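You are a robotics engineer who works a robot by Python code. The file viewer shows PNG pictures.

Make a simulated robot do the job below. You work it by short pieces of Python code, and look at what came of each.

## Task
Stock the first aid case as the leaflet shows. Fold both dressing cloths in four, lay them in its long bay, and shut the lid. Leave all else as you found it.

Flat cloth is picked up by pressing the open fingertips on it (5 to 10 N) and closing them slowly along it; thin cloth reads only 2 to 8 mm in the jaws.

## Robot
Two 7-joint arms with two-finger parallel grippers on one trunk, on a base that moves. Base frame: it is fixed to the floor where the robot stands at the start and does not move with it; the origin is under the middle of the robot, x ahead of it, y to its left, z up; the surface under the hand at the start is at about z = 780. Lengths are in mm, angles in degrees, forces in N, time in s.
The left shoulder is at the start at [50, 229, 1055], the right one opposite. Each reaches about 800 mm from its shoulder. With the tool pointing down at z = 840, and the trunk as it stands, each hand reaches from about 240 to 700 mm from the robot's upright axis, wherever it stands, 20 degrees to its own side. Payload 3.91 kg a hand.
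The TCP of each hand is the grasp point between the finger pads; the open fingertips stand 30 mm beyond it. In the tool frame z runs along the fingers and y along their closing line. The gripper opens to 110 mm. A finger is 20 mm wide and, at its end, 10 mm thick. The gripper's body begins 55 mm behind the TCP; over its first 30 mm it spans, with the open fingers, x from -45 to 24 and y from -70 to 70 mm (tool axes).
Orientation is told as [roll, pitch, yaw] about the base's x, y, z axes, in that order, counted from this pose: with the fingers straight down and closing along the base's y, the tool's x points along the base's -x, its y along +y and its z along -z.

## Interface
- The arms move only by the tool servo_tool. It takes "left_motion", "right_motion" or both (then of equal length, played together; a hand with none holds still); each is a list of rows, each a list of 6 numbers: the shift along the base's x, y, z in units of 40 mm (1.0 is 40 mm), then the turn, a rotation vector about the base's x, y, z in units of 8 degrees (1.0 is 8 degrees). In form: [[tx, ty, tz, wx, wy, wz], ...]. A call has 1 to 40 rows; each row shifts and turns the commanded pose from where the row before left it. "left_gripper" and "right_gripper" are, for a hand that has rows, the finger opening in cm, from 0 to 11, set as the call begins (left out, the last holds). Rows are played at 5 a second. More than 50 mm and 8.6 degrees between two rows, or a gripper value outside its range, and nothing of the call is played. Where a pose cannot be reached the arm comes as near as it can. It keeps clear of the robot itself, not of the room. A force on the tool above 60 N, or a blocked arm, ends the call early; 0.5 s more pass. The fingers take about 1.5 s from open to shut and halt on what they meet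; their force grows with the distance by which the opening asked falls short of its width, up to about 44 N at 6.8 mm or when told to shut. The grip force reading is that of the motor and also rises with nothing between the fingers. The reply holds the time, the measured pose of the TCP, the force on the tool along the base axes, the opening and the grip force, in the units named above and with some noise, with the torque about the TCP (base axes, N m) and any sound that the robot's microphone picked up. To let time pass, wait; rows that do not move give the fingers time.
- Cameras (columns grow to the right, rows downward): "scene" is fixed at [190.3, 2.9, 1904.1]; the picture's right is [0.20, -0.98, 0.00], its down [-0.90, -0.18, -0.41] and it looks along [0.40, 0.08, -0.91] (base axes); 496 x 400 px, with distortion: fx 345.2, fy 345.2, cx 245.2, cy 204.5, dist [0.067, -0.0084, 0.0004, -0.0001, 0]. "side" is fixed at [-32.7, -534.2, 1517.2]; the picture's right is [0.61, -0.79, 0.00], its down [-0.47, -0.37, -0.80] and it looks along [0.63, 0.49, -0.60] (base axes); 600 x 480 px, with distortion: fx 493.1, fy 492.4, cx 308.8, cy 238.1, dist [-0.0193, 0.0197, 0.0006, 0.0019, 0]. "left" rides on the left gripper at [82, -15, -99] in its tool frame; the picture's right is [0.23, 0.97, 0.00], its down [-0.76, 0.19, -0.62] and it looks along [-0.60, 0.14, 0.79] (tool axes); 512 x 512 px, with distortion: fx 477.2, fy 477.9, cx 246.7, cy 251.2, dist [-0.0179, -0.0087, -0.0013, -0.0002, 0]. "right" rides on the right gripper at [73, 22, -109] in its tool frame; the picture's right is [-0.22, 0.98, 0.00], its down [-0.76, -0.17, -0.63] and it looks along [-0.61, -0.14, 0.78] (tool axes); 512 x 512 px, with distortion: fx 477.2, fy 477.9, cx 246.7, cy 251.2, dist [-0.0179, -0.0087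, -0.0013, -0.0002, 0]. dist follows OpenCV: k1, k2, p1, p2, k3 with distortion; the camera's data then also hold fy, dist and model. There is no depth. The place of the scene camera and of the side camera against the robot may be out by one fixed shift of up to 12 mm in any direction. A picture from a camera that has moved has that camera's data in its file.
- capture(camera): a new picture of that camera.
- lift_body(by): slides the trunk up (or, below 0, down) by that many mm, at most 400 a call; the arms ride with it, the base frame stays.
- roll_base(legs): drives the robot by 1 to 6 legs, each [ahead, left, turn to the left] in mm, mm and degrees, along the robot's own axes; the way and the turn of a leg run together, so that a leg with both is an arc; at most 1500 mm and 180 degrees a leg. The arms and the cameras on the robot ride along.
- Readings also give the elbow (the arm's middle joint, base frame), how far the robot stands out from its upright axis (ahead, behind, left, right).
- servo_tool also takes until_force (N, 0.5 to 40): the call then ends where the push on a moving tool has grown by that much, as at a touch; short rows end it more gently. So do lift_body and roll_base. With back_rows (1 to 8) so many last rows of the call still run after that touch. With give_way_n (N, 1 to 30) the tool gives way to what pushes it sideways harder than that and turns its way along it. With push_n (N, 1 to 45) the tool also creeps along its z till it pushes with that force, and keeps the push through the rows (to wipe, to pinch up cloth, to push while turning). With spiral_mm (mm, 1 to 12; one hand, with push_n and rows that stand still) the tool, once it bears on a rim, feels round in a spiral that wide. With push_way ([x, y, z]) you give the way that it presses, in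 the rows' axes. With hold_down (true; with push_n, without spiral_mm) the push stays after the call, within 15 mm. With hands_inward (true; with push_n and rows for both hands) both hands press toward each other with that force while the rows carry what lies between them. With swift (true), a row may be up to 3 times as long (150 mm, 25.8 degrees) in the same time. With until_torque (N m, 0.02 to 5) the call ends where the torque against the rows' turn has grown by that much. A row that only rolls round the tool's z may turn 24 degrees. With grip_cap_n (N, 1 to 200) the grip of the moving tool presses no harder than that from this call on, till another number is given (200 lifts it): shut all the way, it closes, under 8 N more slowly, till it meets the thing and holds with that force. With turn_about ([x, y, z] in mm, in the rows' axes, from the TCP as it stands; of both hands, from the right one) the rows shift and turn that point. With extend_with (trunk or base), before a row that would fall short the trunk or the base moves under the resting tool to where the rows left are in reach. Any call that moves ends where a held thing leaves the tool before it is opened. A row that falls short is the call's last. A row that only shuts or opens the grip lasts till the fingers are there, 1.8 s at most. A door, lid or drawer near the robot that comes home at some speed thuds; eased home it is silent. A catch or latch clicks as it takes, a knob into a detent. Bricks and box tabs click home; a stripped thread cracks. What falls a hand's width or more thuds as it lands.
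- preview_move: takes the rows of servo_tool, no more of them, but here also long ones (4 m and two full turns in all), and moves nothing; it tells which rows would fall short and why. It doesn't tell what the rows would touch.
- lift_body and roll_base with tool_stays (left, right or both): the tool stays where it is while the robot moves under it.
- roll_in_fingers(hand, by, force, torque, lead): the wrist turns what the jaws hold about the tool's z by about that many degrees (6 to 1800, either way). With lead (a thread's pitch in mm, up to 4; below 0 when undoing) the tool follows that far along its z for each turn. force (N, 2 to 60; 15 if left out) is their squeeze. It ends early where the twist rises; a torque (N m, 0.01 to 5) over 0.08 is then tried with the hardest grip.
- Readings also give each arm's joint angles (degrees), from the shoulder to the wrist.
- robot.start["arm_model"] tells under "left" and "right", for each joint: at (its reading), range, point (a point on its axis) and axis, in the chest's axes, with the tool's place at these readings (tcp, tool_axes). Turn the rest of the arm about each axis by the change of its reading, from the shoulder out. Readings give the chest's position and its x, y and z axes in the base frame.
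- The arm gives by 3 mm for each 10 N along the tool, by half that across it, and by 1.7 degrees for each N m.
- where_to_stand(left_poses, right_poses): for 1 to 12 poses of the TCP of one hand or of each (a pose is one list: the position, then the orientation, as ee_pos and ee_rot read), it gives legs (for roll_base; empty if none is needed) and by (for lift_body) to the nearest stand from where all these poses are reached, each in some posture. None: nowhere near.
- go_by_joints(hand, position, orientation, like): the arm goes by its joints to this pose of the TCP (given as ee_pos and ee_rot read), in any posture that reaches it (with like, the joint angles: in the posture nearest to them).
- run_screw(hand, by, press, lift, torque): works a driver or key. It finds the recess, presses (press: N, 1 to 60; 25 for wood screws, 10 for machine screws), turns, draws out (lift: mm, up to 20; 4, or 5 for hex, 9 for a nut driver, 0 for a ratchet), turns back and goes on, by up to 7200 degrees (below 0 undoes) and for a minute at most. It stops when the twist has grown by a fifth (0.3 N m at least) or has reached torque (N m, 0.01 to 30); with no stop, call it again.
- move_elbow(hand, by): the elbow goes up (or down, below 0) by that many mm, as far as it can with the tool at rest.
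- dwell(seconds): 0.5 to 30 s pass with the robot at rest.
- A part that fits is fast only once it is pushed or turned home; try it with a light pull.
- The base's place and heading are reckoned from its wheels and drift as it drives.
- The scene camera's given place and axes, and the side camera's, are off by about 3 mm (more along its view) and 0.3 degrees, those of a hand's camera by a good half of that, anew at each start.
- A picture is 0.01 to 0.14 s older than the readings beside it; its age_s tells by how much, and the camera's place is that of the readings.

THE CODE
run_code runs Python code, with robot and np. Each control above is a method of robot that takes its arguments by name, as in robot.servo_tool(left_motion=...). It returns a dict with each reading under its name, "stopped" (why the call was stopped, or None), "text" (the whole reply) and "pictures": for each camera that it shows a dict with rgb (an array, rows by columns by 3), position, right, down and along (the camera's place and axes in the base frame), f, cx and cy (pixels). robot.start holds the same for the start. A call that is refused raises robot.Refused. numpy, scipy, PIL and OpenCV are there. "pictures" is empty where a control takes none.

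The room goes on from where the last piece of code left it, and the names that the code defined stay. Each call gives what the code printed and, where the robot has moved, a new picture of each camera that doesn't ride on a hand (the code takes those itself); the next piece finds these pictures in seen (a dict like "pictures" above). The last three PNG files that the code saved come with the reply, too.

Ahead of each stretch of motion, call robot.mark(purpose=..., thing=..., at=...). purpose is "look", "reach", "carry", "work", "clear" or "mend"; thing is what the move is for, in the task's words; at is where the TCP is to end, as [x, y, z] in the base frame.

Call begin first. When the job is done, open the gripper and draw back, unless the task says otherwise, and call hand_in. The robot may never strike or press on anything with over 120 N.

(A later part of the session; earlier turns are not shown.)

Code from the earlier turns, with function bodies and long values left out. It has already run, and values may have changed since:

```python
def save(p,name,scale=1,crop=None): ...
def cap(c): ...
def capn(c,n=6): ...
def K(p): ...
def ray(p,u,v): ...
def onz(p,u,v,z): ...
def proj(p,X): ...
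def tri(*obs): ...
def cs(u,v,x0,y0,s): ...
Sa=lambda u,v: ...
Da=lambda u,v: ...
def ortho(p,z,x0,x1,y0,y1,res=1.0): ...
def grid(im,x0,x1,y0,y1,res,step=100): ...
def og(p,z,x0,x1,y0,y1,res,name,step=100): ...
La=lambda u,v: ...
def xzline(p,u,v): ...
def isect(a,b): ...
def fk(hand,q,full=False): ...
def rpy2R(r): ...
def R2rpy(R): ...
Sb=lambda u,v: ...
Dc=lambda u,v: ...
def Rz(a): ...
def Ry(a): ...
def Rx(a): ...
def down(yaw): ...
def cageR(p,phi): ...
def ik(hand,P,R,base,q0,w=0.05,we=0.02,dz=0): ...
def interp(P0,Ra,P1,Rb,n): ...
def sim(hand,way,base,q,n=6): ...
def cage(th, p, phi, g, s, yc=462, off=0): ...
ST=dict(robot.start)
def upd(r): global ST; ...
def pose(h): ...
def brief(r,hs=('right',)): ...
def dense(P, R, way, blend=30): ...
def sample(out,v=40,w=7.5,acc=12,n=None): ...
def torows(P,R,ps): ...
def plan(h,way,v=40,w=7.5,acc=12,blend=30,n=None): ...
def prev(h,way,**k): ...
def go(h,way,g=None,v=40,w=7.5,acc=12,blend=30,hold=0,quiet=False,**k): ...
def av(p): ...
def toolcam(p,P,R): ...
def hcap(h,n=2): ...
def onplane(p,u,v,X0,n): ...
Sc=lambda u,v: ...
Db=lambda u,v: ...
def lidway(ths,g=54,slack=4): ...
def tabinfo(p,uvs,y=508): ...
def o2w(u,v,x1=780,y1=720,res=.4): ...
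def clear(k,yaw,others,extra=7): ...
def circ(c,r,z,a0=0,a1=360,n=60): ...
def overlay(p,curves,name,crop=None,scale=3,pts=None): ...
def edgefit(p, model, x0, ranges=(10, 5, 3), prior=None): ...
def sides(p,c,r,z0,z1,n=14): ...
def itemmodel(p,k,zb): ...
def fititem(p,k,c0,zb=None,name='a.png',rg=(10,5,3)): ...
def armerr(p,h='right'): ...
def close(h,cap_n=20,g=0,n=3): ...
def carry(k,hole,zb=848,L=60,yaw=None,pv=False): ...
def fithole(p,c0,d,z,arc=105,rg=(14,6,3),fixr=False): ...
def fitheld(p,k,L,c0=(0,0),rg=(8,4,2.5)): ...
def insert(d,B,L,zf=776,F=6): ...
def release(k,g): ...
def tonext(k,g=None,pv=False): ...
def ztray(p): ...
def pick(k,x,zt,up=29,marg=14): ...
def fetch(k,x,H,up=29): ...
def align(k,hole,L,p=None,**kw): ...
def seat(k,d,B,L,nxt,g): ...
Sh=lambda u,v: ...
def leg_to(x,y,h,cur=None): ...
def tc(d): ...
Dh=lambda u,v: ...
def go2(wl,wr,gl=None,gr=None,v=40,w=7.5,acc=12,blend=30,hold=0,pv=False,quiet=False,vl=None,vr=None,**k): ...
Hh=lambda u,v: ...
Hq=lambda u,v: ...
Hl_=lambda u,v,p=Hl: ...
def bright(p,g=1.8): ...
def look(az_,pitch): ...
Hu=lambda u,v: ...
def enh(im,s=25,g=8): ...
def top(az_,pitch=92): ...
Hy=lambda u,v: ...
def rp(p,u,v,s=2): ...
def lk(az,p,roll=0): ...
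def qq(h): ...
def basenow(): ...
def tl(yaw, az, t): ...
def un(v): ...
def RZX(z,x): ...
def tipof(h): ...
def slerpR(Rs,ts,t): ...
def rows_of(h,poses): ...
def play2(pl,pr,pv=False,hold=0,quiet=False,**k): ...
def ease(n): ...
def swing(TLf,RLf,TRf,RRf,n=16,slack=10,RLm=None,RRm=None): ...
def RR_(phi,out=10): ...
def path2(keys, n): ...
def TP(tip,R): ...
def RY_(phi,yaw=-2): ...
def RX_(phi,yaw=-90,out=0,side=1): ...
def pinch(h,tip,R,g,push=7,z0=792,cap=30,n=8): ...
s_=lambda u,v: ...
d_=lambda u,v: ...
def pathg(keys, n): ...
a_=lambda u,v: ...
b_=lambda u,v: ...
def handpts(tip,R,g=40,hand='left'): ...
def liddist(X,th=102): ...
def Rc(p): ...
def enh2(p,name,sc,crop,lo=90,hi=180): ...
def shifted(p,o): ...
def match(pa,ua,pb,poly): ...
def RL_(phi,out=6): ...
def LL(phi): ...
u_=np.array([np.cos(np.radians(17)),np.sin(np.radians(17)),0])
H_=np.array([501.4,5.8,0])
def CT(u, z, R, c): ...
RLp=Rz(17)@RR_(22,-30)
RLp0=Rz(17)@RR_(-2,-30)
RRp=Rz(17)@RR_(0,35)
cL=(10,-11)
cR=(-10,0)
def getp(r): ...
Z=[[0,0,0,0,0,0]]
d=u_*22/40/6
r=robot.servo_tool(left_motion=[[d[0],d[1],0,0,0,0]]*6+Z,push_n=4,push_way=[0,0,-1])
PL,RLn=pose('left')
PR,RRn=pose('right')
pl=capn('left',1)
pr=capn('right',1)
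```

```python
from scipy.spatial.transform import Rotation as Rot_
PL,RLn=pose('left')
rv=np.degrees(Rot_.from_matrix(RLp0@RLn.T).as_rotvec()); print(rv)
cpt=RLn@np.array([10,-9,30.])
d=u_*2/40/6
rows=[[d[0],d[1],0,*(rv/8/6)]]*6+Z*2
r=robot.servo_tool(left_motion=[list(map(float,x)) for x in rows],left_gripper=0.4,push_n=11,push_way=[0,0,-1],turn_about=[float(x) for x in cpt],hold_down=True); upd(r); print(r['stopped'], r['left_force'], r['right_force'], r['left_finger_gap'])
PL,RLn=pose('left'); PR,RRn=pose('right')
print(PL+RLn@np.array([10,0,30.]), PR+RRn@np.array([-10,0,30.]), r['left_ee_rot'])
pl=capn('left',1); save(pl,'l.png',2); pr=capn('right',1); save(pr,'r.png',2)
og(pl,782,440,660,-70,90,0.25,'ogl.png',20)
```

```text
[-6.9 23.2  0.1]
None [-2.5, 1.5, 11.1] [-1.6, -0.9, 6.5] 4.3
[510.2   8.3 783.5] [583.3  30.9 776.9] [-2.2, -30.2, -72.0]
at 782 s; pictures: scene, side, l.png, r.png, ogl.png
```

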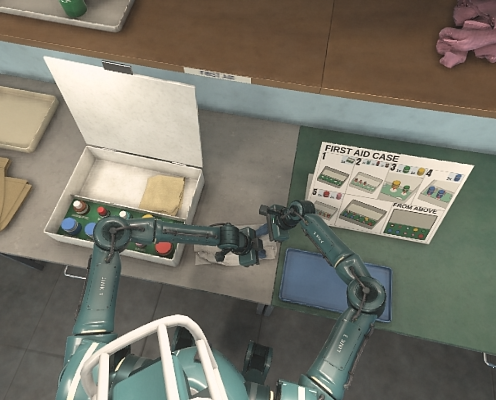

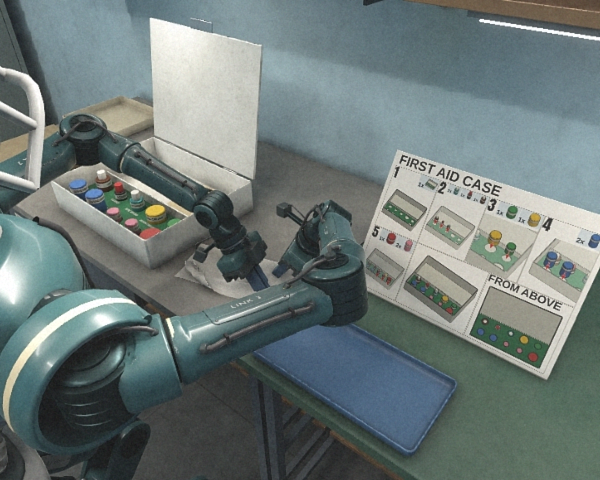

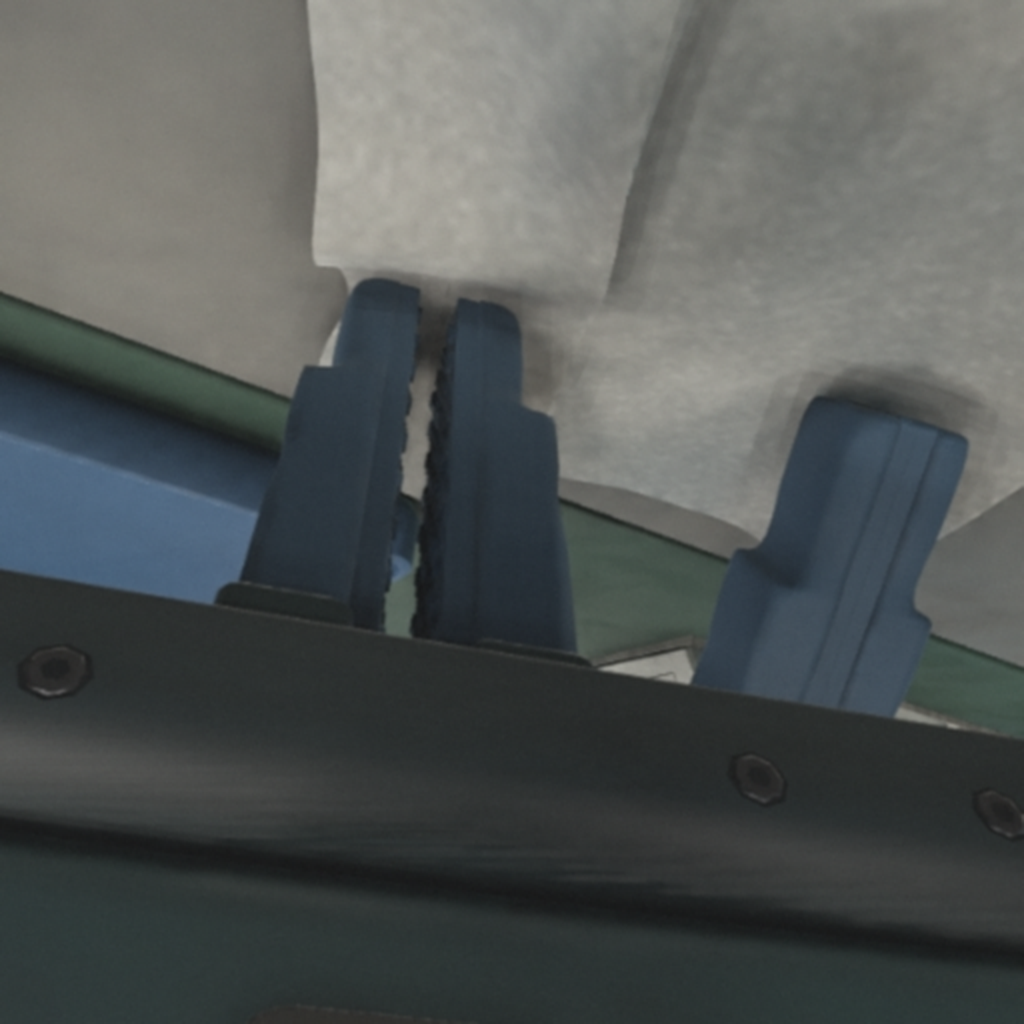

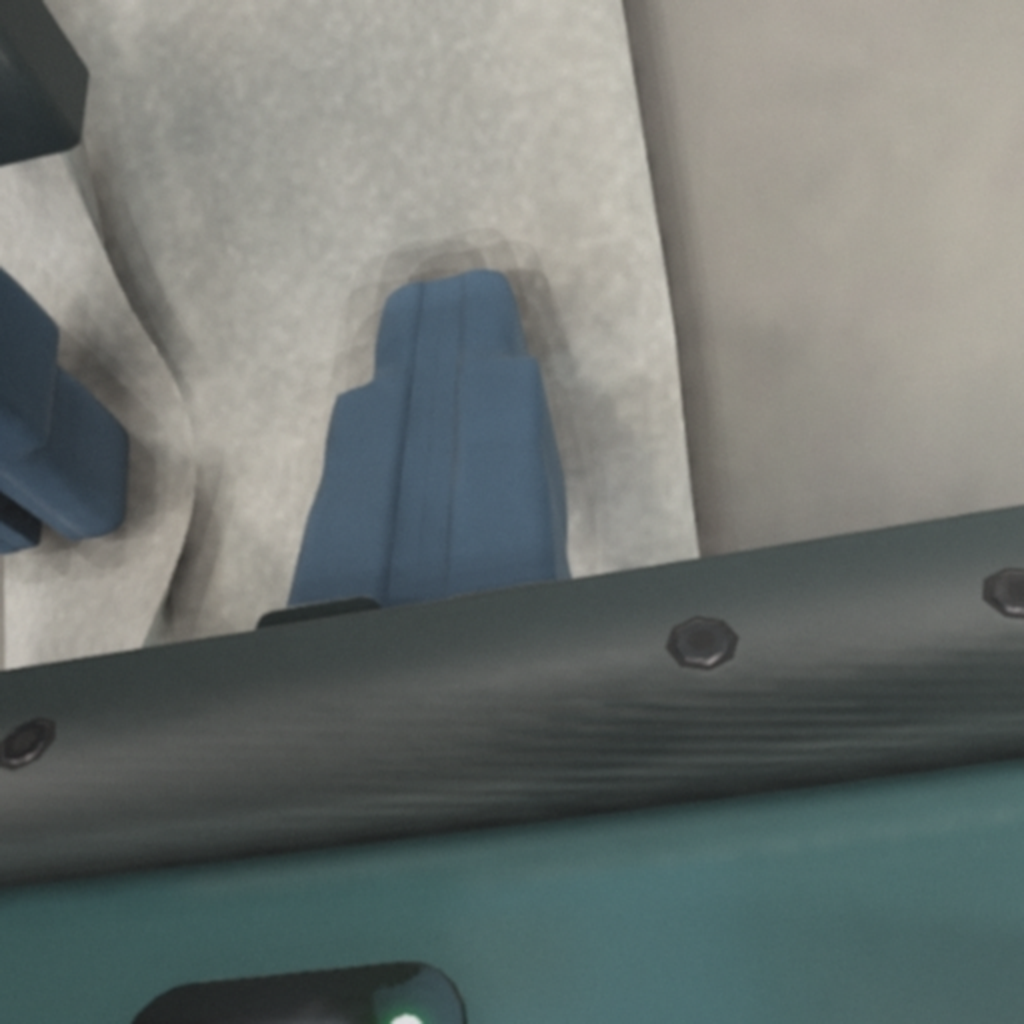

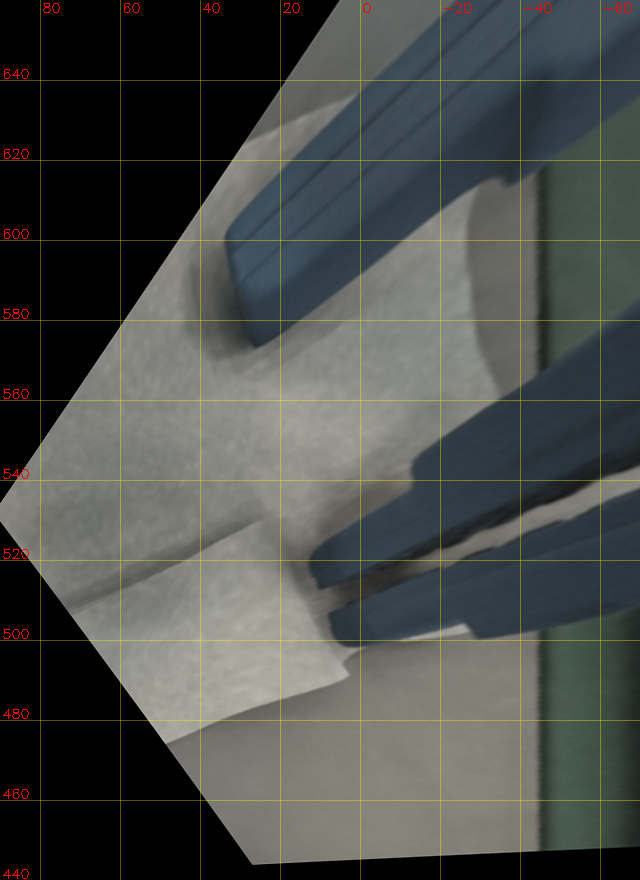

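```python
robot.mark(purpose='mend',thing='white dressing cloth',at=[float(x) for x in CT(112,777,RRp,cR)[0]])
d=u_*24/40/7
r=robot.servo_tool(right_motion=[[float(d[0]),float(d[1]),0,0,0,0]]*7+Z,push_n=5,push_way=[0,0,-1]); upd(r); print(r['stopped'], r['left_force'], r['right_force'])
PL,RLn=pose('left'); PR,RRn=pose('right')
print(PL+RLn@np.array([10,0,30.]), PR+RRn@np.array([-10,0,30.]))
pl=capn('left',1); save(pl,'l.png',2); pr=capn('right',1); save(pr,'r.png',2)
og(pr,779,440,660,-70,120,0.25,'ogr.png',20)
```

```text
None [-0.9, 1.7, 11.1] [-2.9, -0.9, 5.7]
[510.8   8.4 783.4] [606.1  37.6 776.9]
at 784 s; pictures: scene, side, l.png, r.png, ogr.png
```

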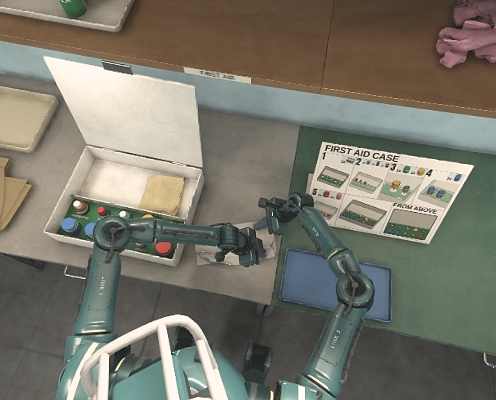

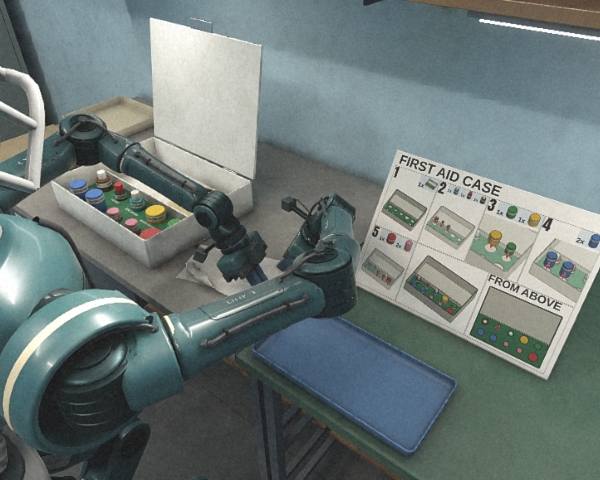

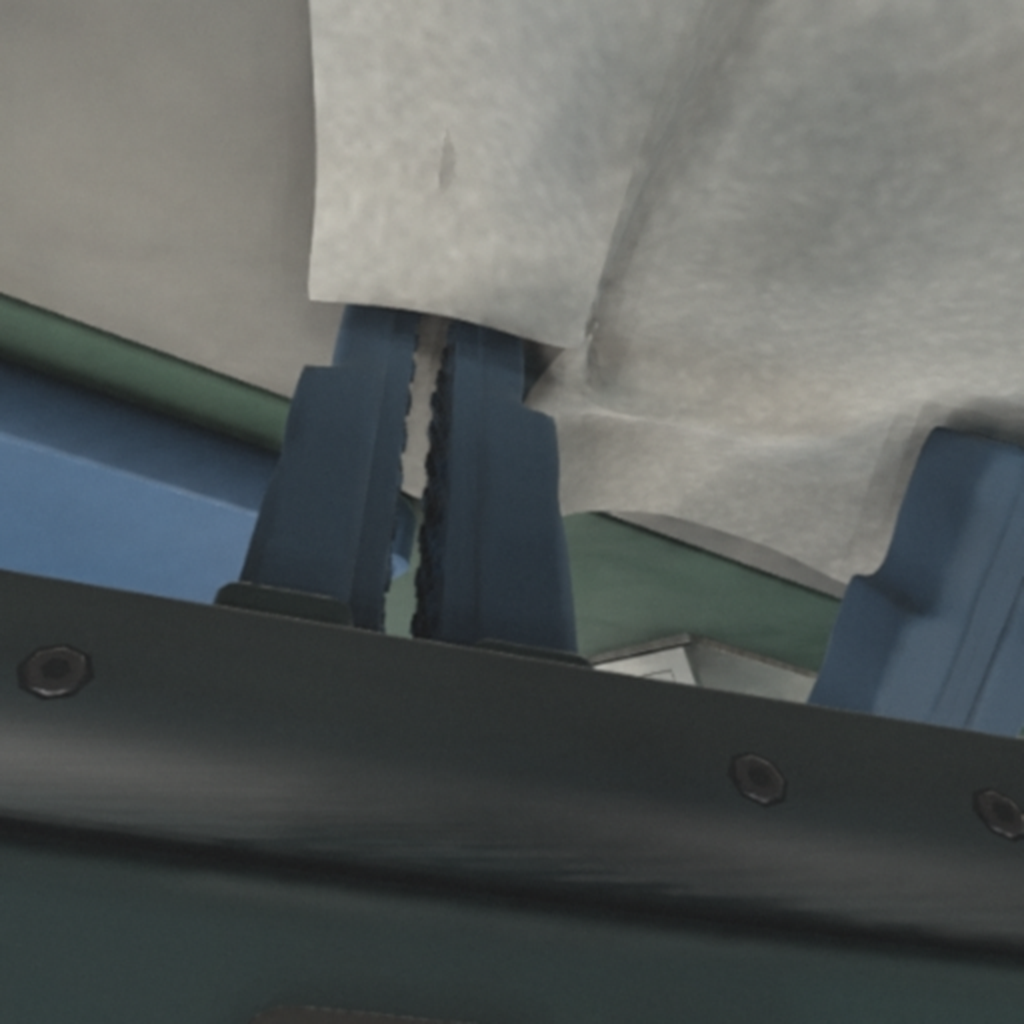

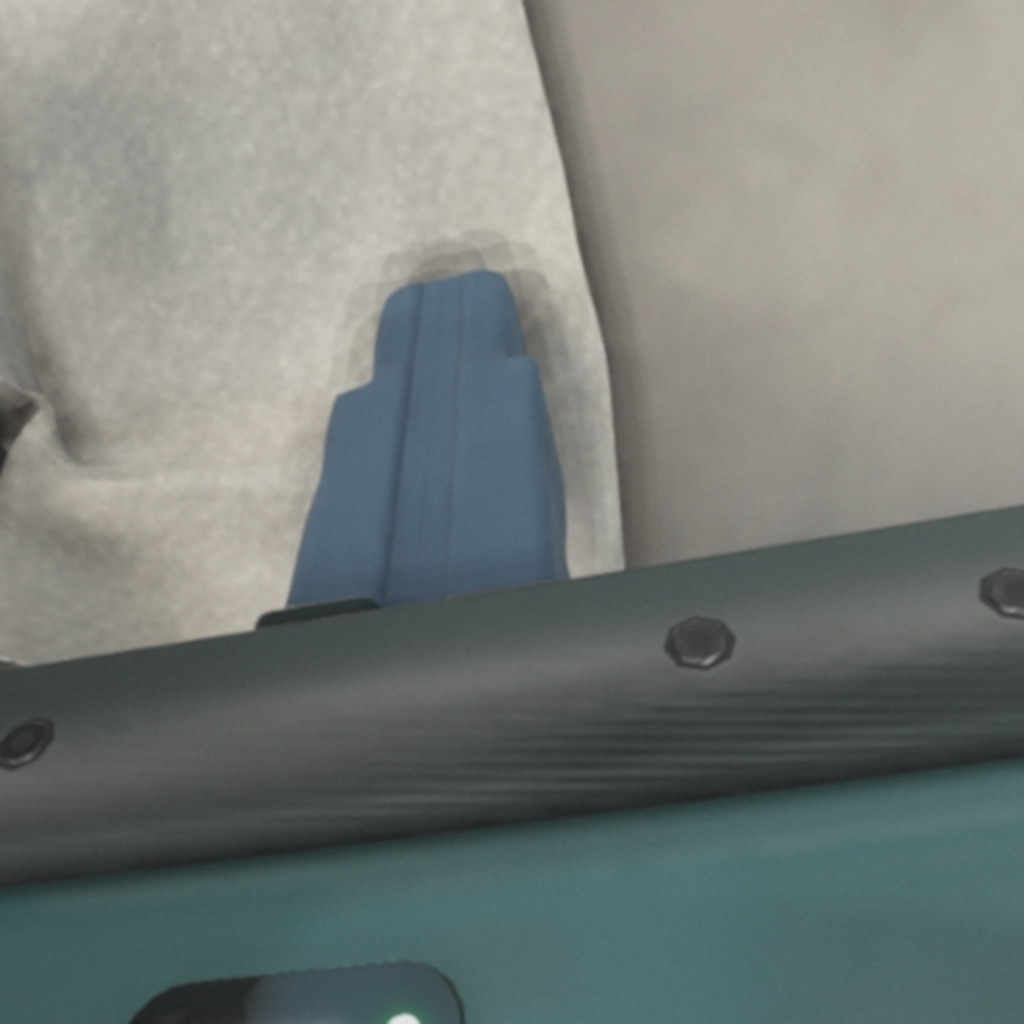

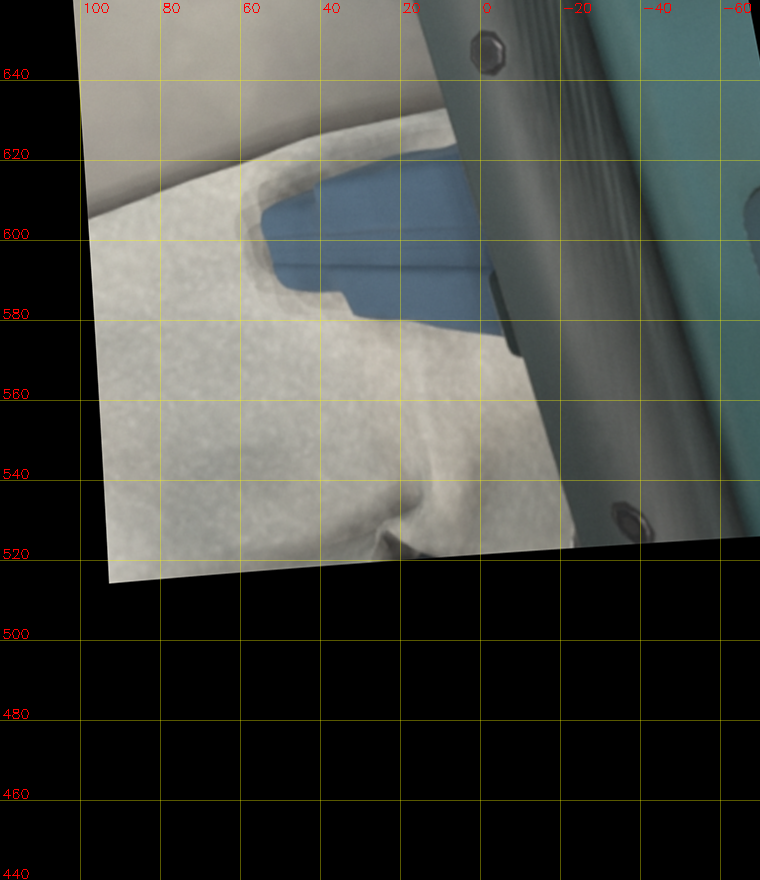

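```python
PL,RLn=pose('left')
t0=tipof('left')
Rg=down(-73)
way=[(PL+np.array([0,0,22.]),RLn,8), TP(np.array([500,120,850.]),Rg)+(15,), TP(np.array([495,185,860.]),Rg)]
print(prev('left',way,v=26))
robot.mark(purpose='mend',thing='white dressing cloth',at=[float(x) for x in way[-1][0]])
go('left',way,v=26)
pl=capn('left',1); save(pl,'l.png',2); pr=capn('right',1); save(pr,'r.png',2)
og(pl,782,400,660,-70,260,0.33,'ogl.png',20)
```

```text
10 every row is in reach
{'stopped': None, 'text': 'every row is in reach', 'every row is in reach': '', 'pictures': {}}
t=786.2 stop=None | left [494.9 185.2 883.5] [ -0.4   0.8 -72.6] F[-0.2  0.   0. ] gap 4.0 grip 0.1 q[ 112   26 -114  100  108  -74   -5]
   left joints allow a turn about the tool's z of: [170.0, -190.0]
   stops so far: 1
at 786 s; pictures: scene, side, l.png, r.png, ogl.png
```

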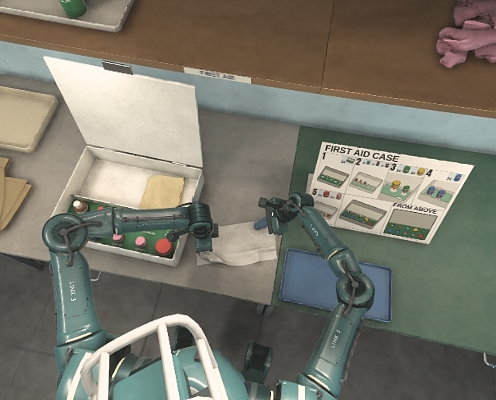

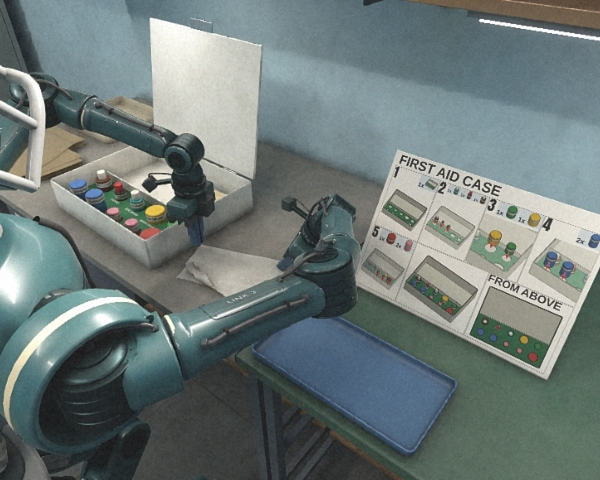

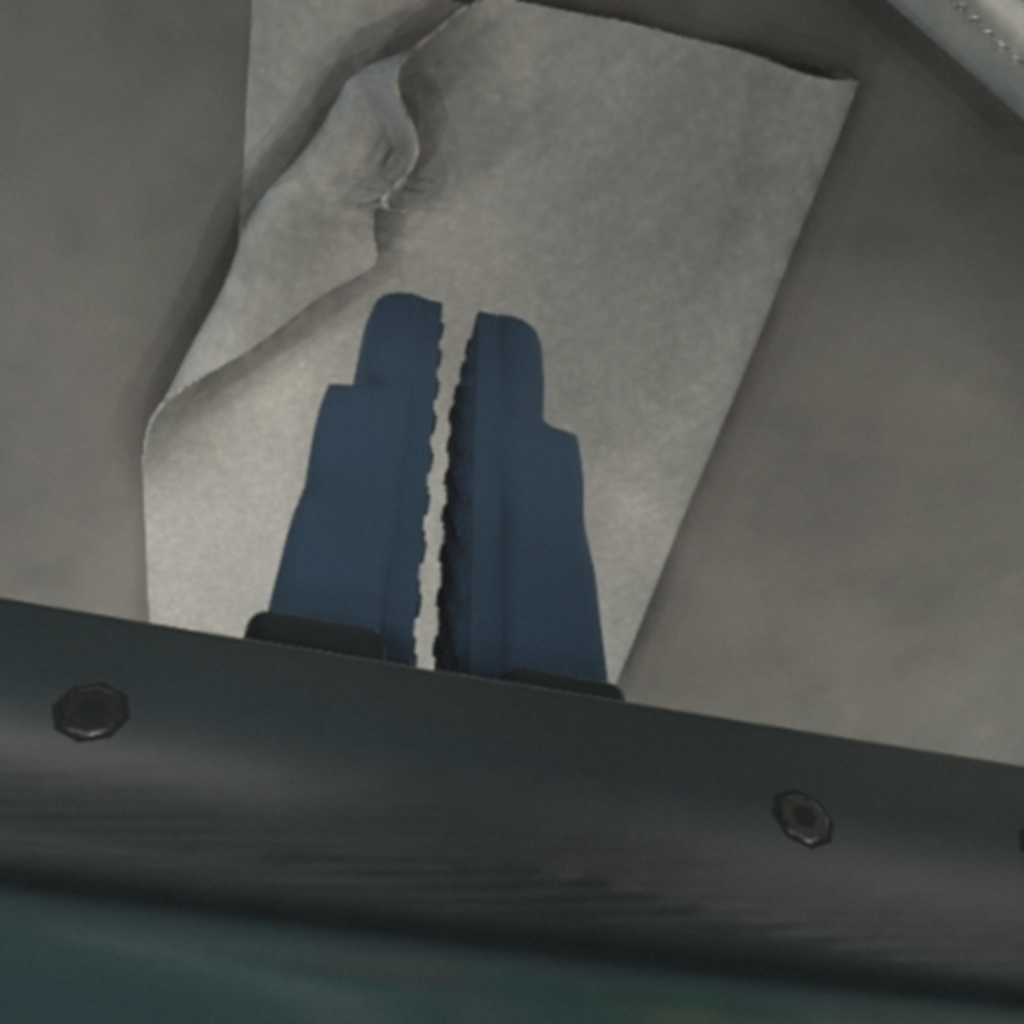

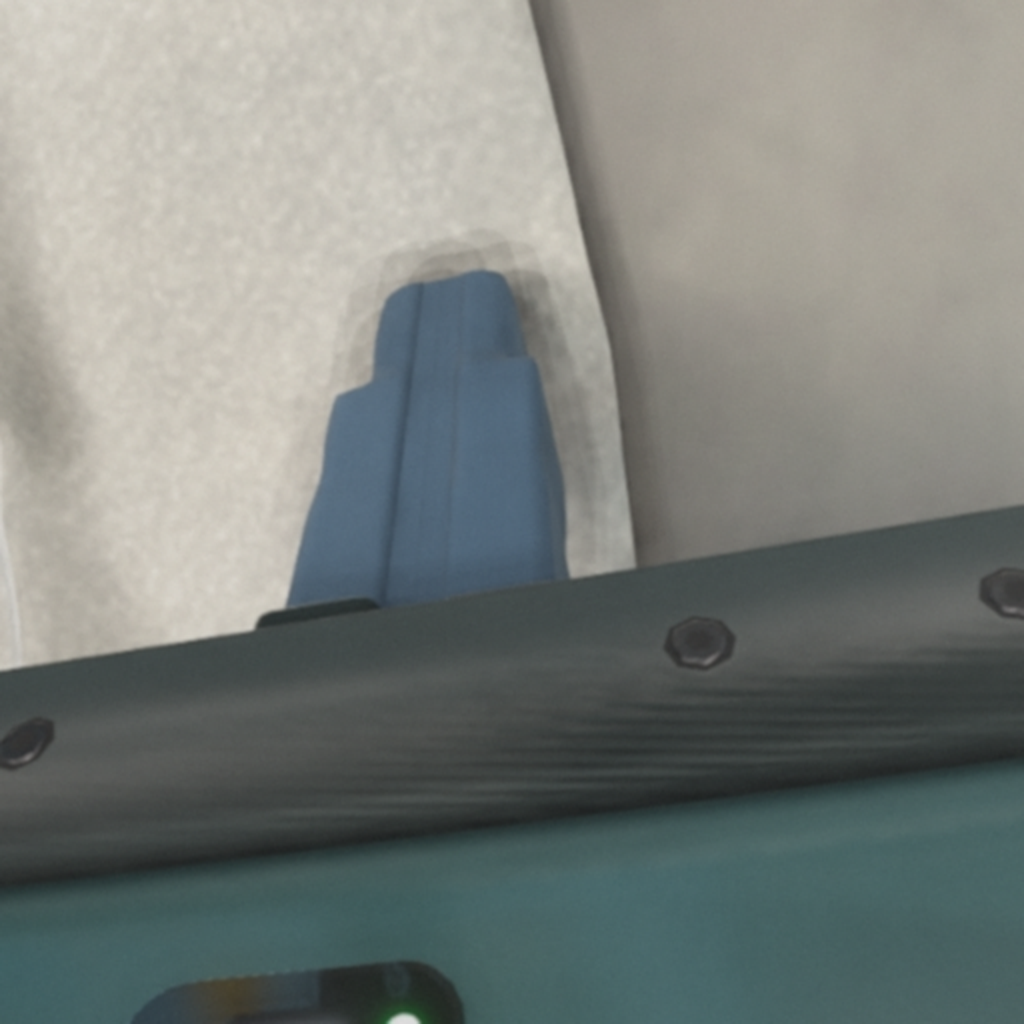

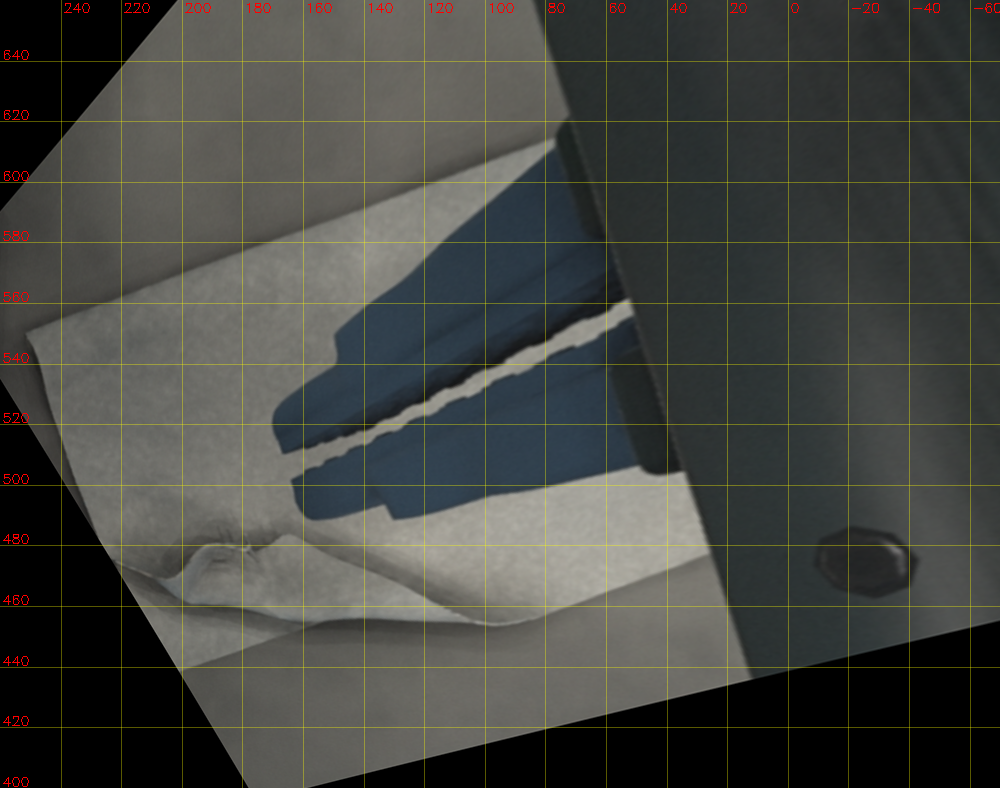

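```python
Sp=getp(robot.capture(camera='scene')); Dp=getp(robot.capture(camera='side'))
save(pl,'l.png',5,(100,0,280,240)) 
save(Dp,'side.png',6,(160,220,320,320))
og(Sp,787,380,720,-120,300,0.5,'og.png',50)
```

```text
at 786 s; pictures: l.png, side.png, og.png
```

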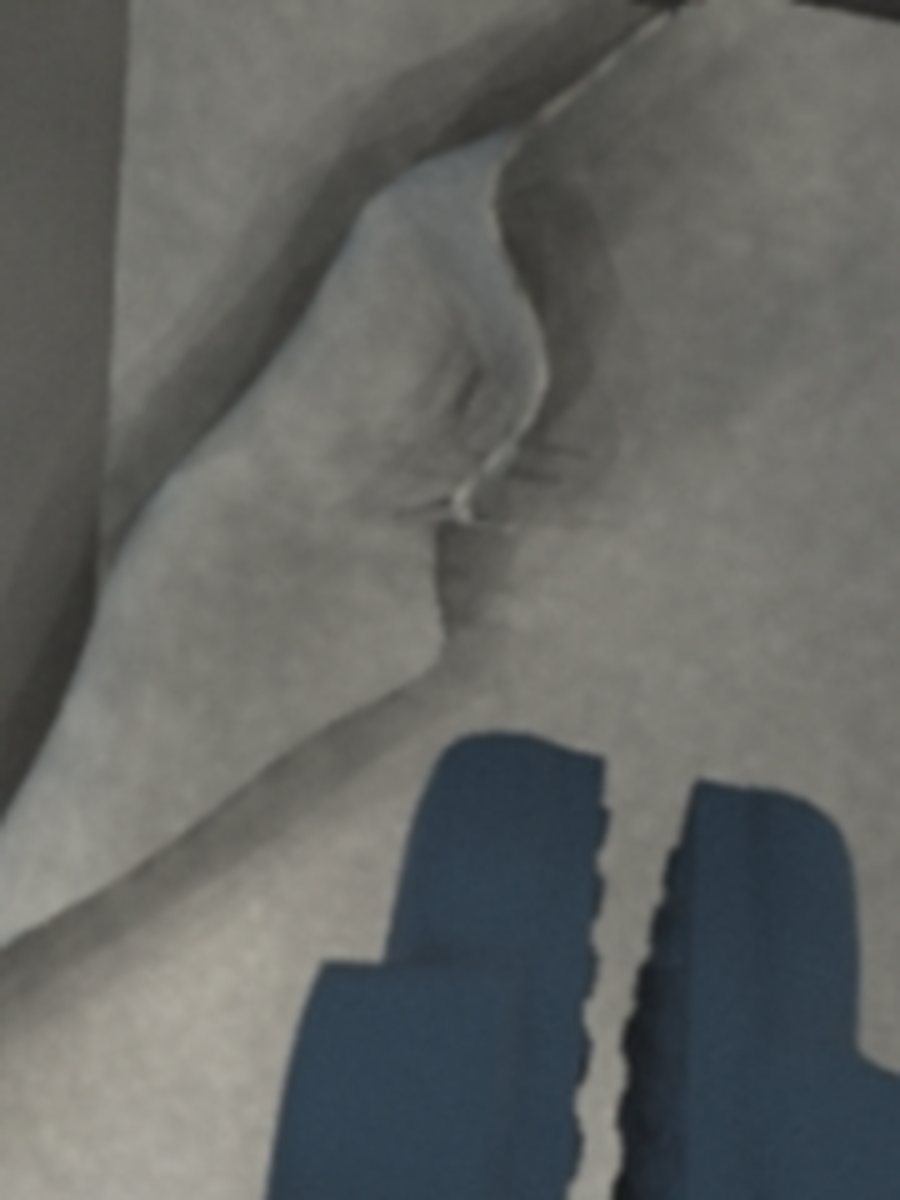

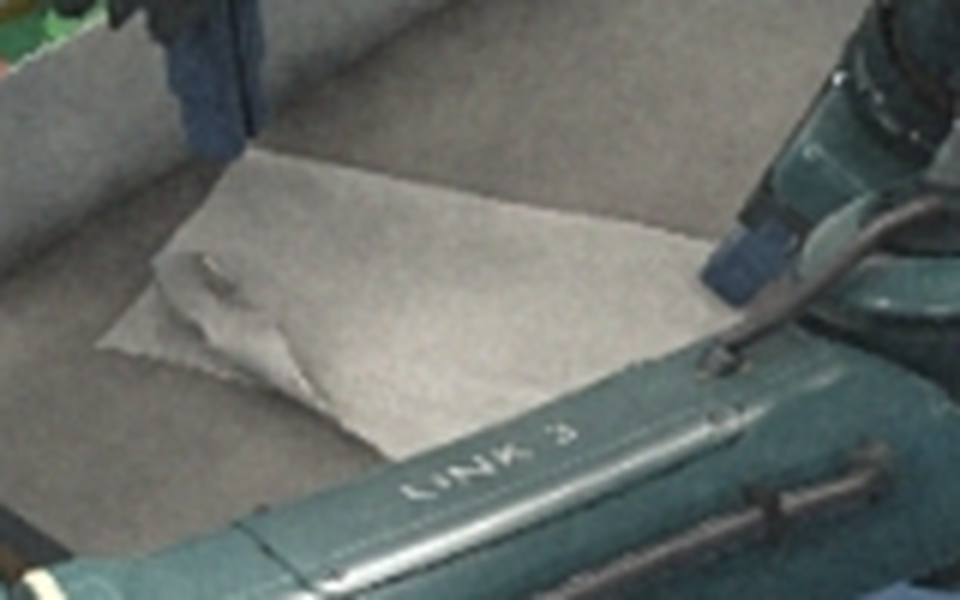

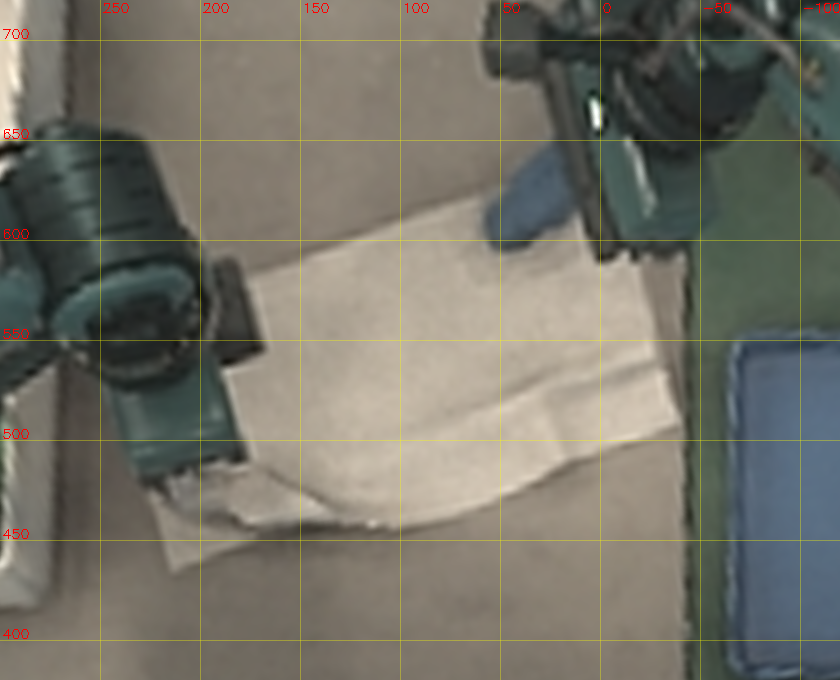

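```python
dS=np.array([-0.68,0.733,0]); A0=np.array([478,160,0.])
Rg=down(-56)
p0=A0-36*dS+np.array([0,0,784.5])
way=[TP(p0+np.array([0,0,28.]),Rg)+(10,),TP(p0,Rg)]
XL=handpts(p0,Rg,2,'left'); XR=handpts(tipof('right'),pose('right')[1],0,'right')
from scipy.spatial.distance import cdist
print('clear',cdist(XL,XR).min(), liddist(handpts(p0+115*dS,Rg,2,'left')))
r=robot.servo_tool(right_motion=Z*2,push_n=8,push_way=[0,0,-1],hold_down=True); upd(r)
robot.mark(purpose='mend',thing='white dressing cloth',at=[float(x) for x in TP(p0+112*dS,Rg)[0]])
go('left',way,g=0,v=24)
print(tipof('left'))
pl=capn('left',1); save(pl,'l.png',2)
```

```text
clear 84.16715725266124 (243, 2, 784)
t=788.4 stop=None | left [502.9 134.  814.5] [  0.   -0.3 -56.2] F[-1.1  0.5 -0.4] gap 0.0 grip 25.3 q[ 104   16 -118   93  104  -66   16]
   left joints allow a turn about the tool's z of: [190.0, -170.0]
   stops so far: 1
[503.  133.9 784.5]
at 788 s; pictures: scene, side, l.png
```

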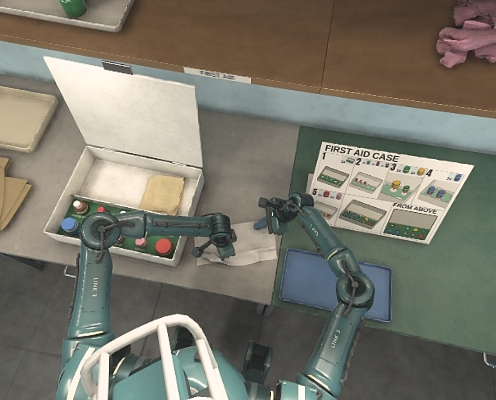

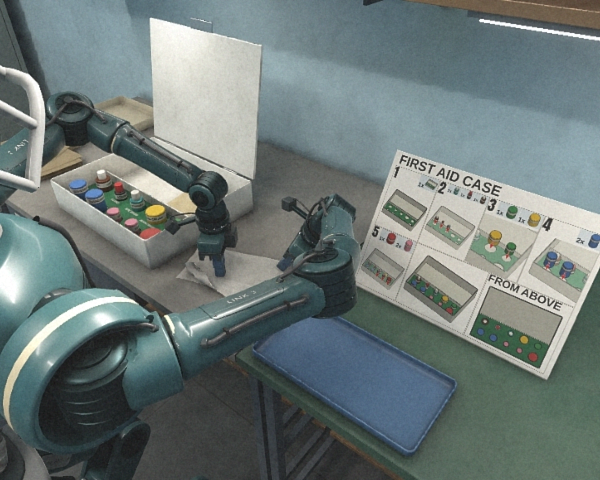

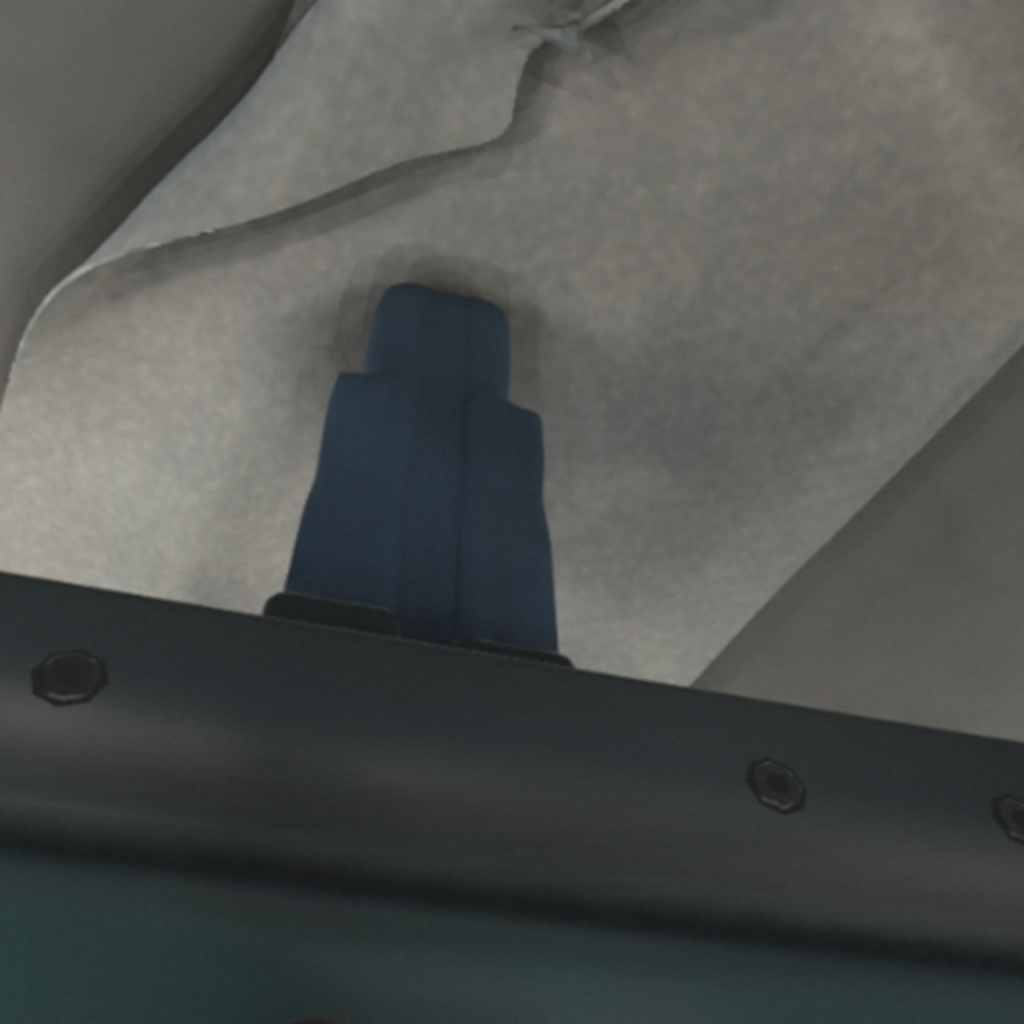

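```python
for s,yw in ((0,-56),(52,-66),(85,-74),(112,-80)):
    print(s,liddist(handpts(p0+s*dS-np.array([0,0,2.]),down(yw),2,'left')))
way=[TP(p0+8*dS-np.array([0,0,2.2]),down(-57))+(3,),TP(p0+52*dS-np.array([0,0,2.2]),down(-66))]
go('left',way,v=9)
print(tipof('left'), ST.get('right_force') if isinstance(ST,dict) else '')
pl=capn('left',1); save(pl,'l.png',2)
Dp=getp(robot.capture(camera='side')); save(Dp,'side.png',6,(160,220,320,320))
```

```text
0 (203, 47, 782)
52 (221, 34, 782)
85 (238, 19, 782)
112 (254, 6, 782)
t=790.7 stop=None | left [466.6 171.2 812.4] [ -0.1   0.  -66.1] F[-0.4  0.4  0.9] gap 0.0 grip 25.7 q[ 107   23 -120  106  100  -64   10]
   left joints allow a turn about the tool's z of: [180.0, -170.0]
   stops so far: 1
[466.6 171.2 782.4] [-2.6, -0.5, 7.5]
at 791 s; pictures: scene, side, l.png, side.png
```

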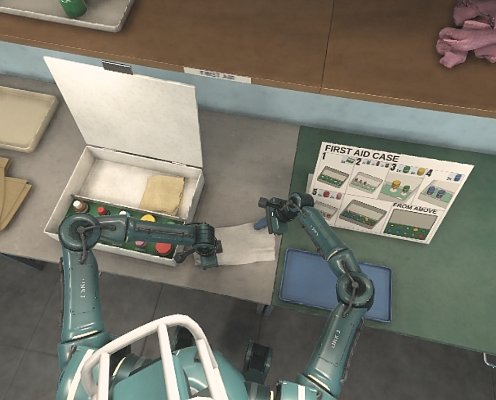

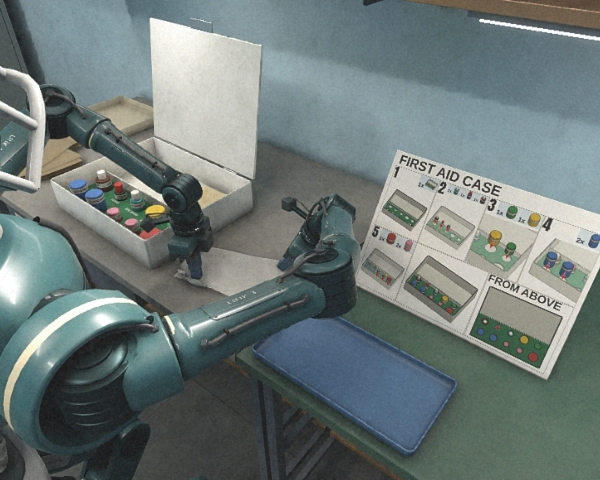

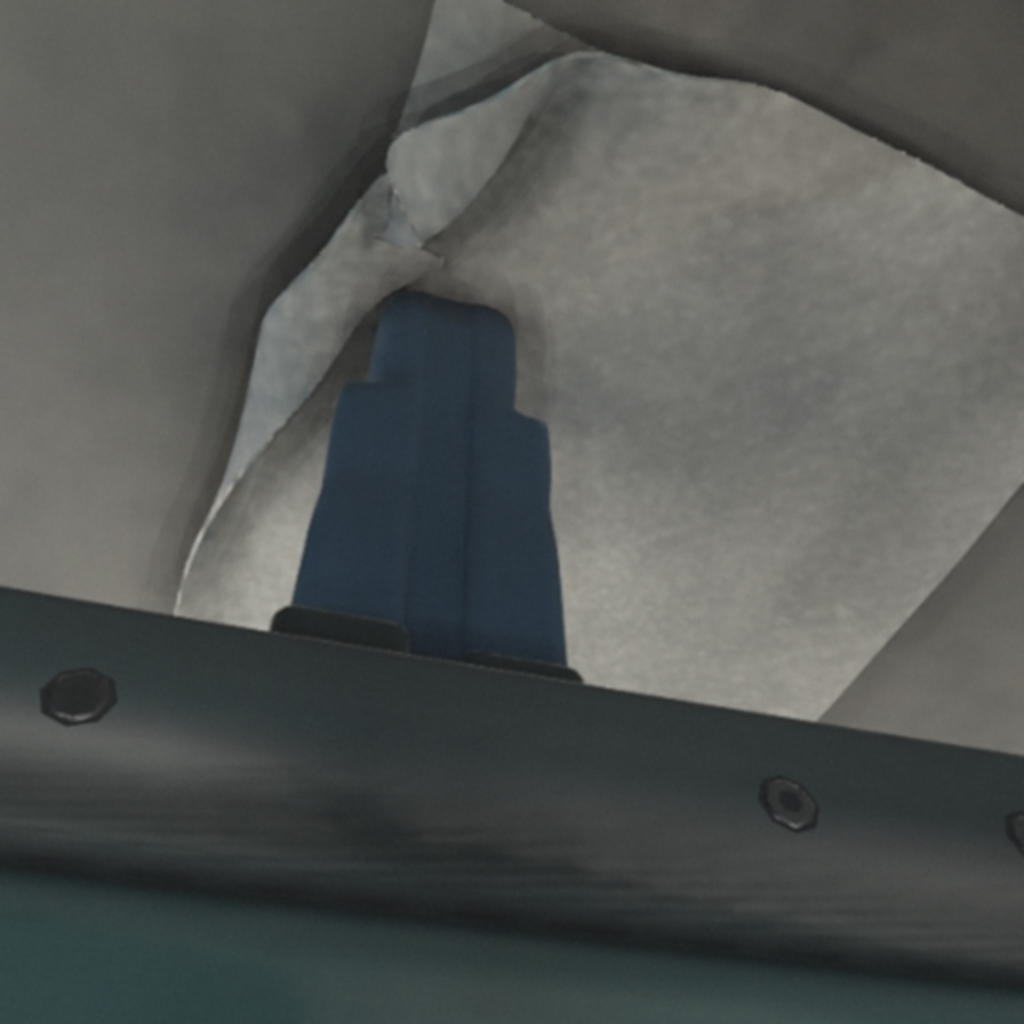

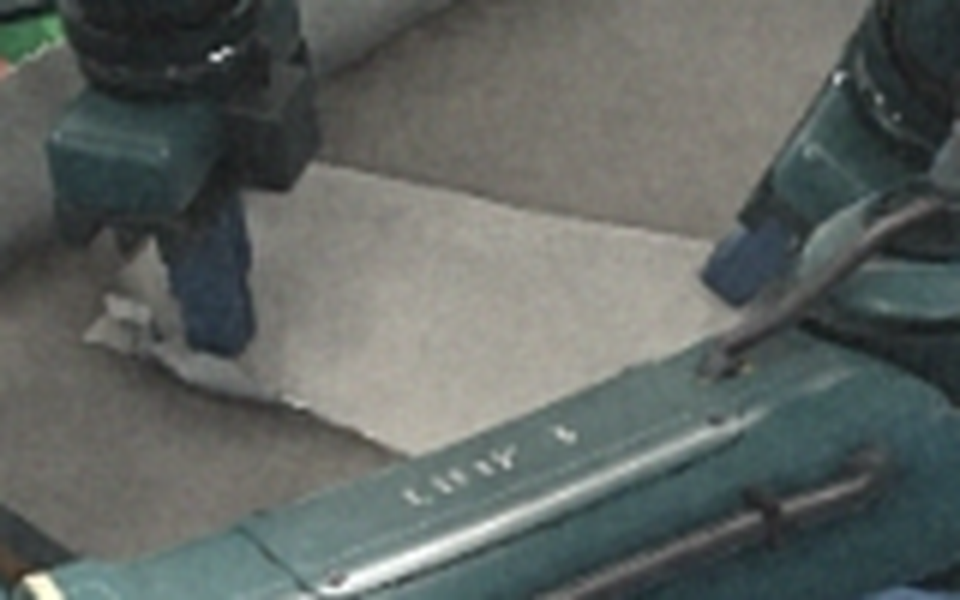

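```python
t0=tipof('left'); d2=np.array([-0.76,0.65,0])
e=t0+58*d2; e[2]=781.6
way=[TP(t0+25*d2-np.array([0,0,0.5]),down(-72))+(3,),TP(e,down(-80))+(3,),TP(e+np.array([-6,2,28.]),down(-82))]
for w_ in way: print(liddist(handpts(w_[0]+w_[1][:,2]*30,w_[1],2,'left')))
go('left',way,v=9)
print(tipof('left'))
pl=capn('left',1); save(pl,'l.png',2)
Dp=getp(robot.capture(camera='side')); save(Dp,'side.png',6,(150,220,310,320))
og(pl,782,380,600,60,280,0.25,'ogl.png',20)
```

```text
(237, 25, 782)
(259, 12, 782)
(266, 29, 810)
t=793.3 stop=None | left [416.7 210.9 838.3] [  0.3   0.  -81.8] F[ 0.1 -0.2 -0.4] gap 0.0 grip 25.6 q[ 113   33 -121  121   98  -65    0]
   left joints allow a turn about the tool's z of: [170.0, -180.0]
   stops so far: 1
[416.9 210.9 808.3]
at 793 s; pictures: scene, side, l.png, side.png, ogl.png
```

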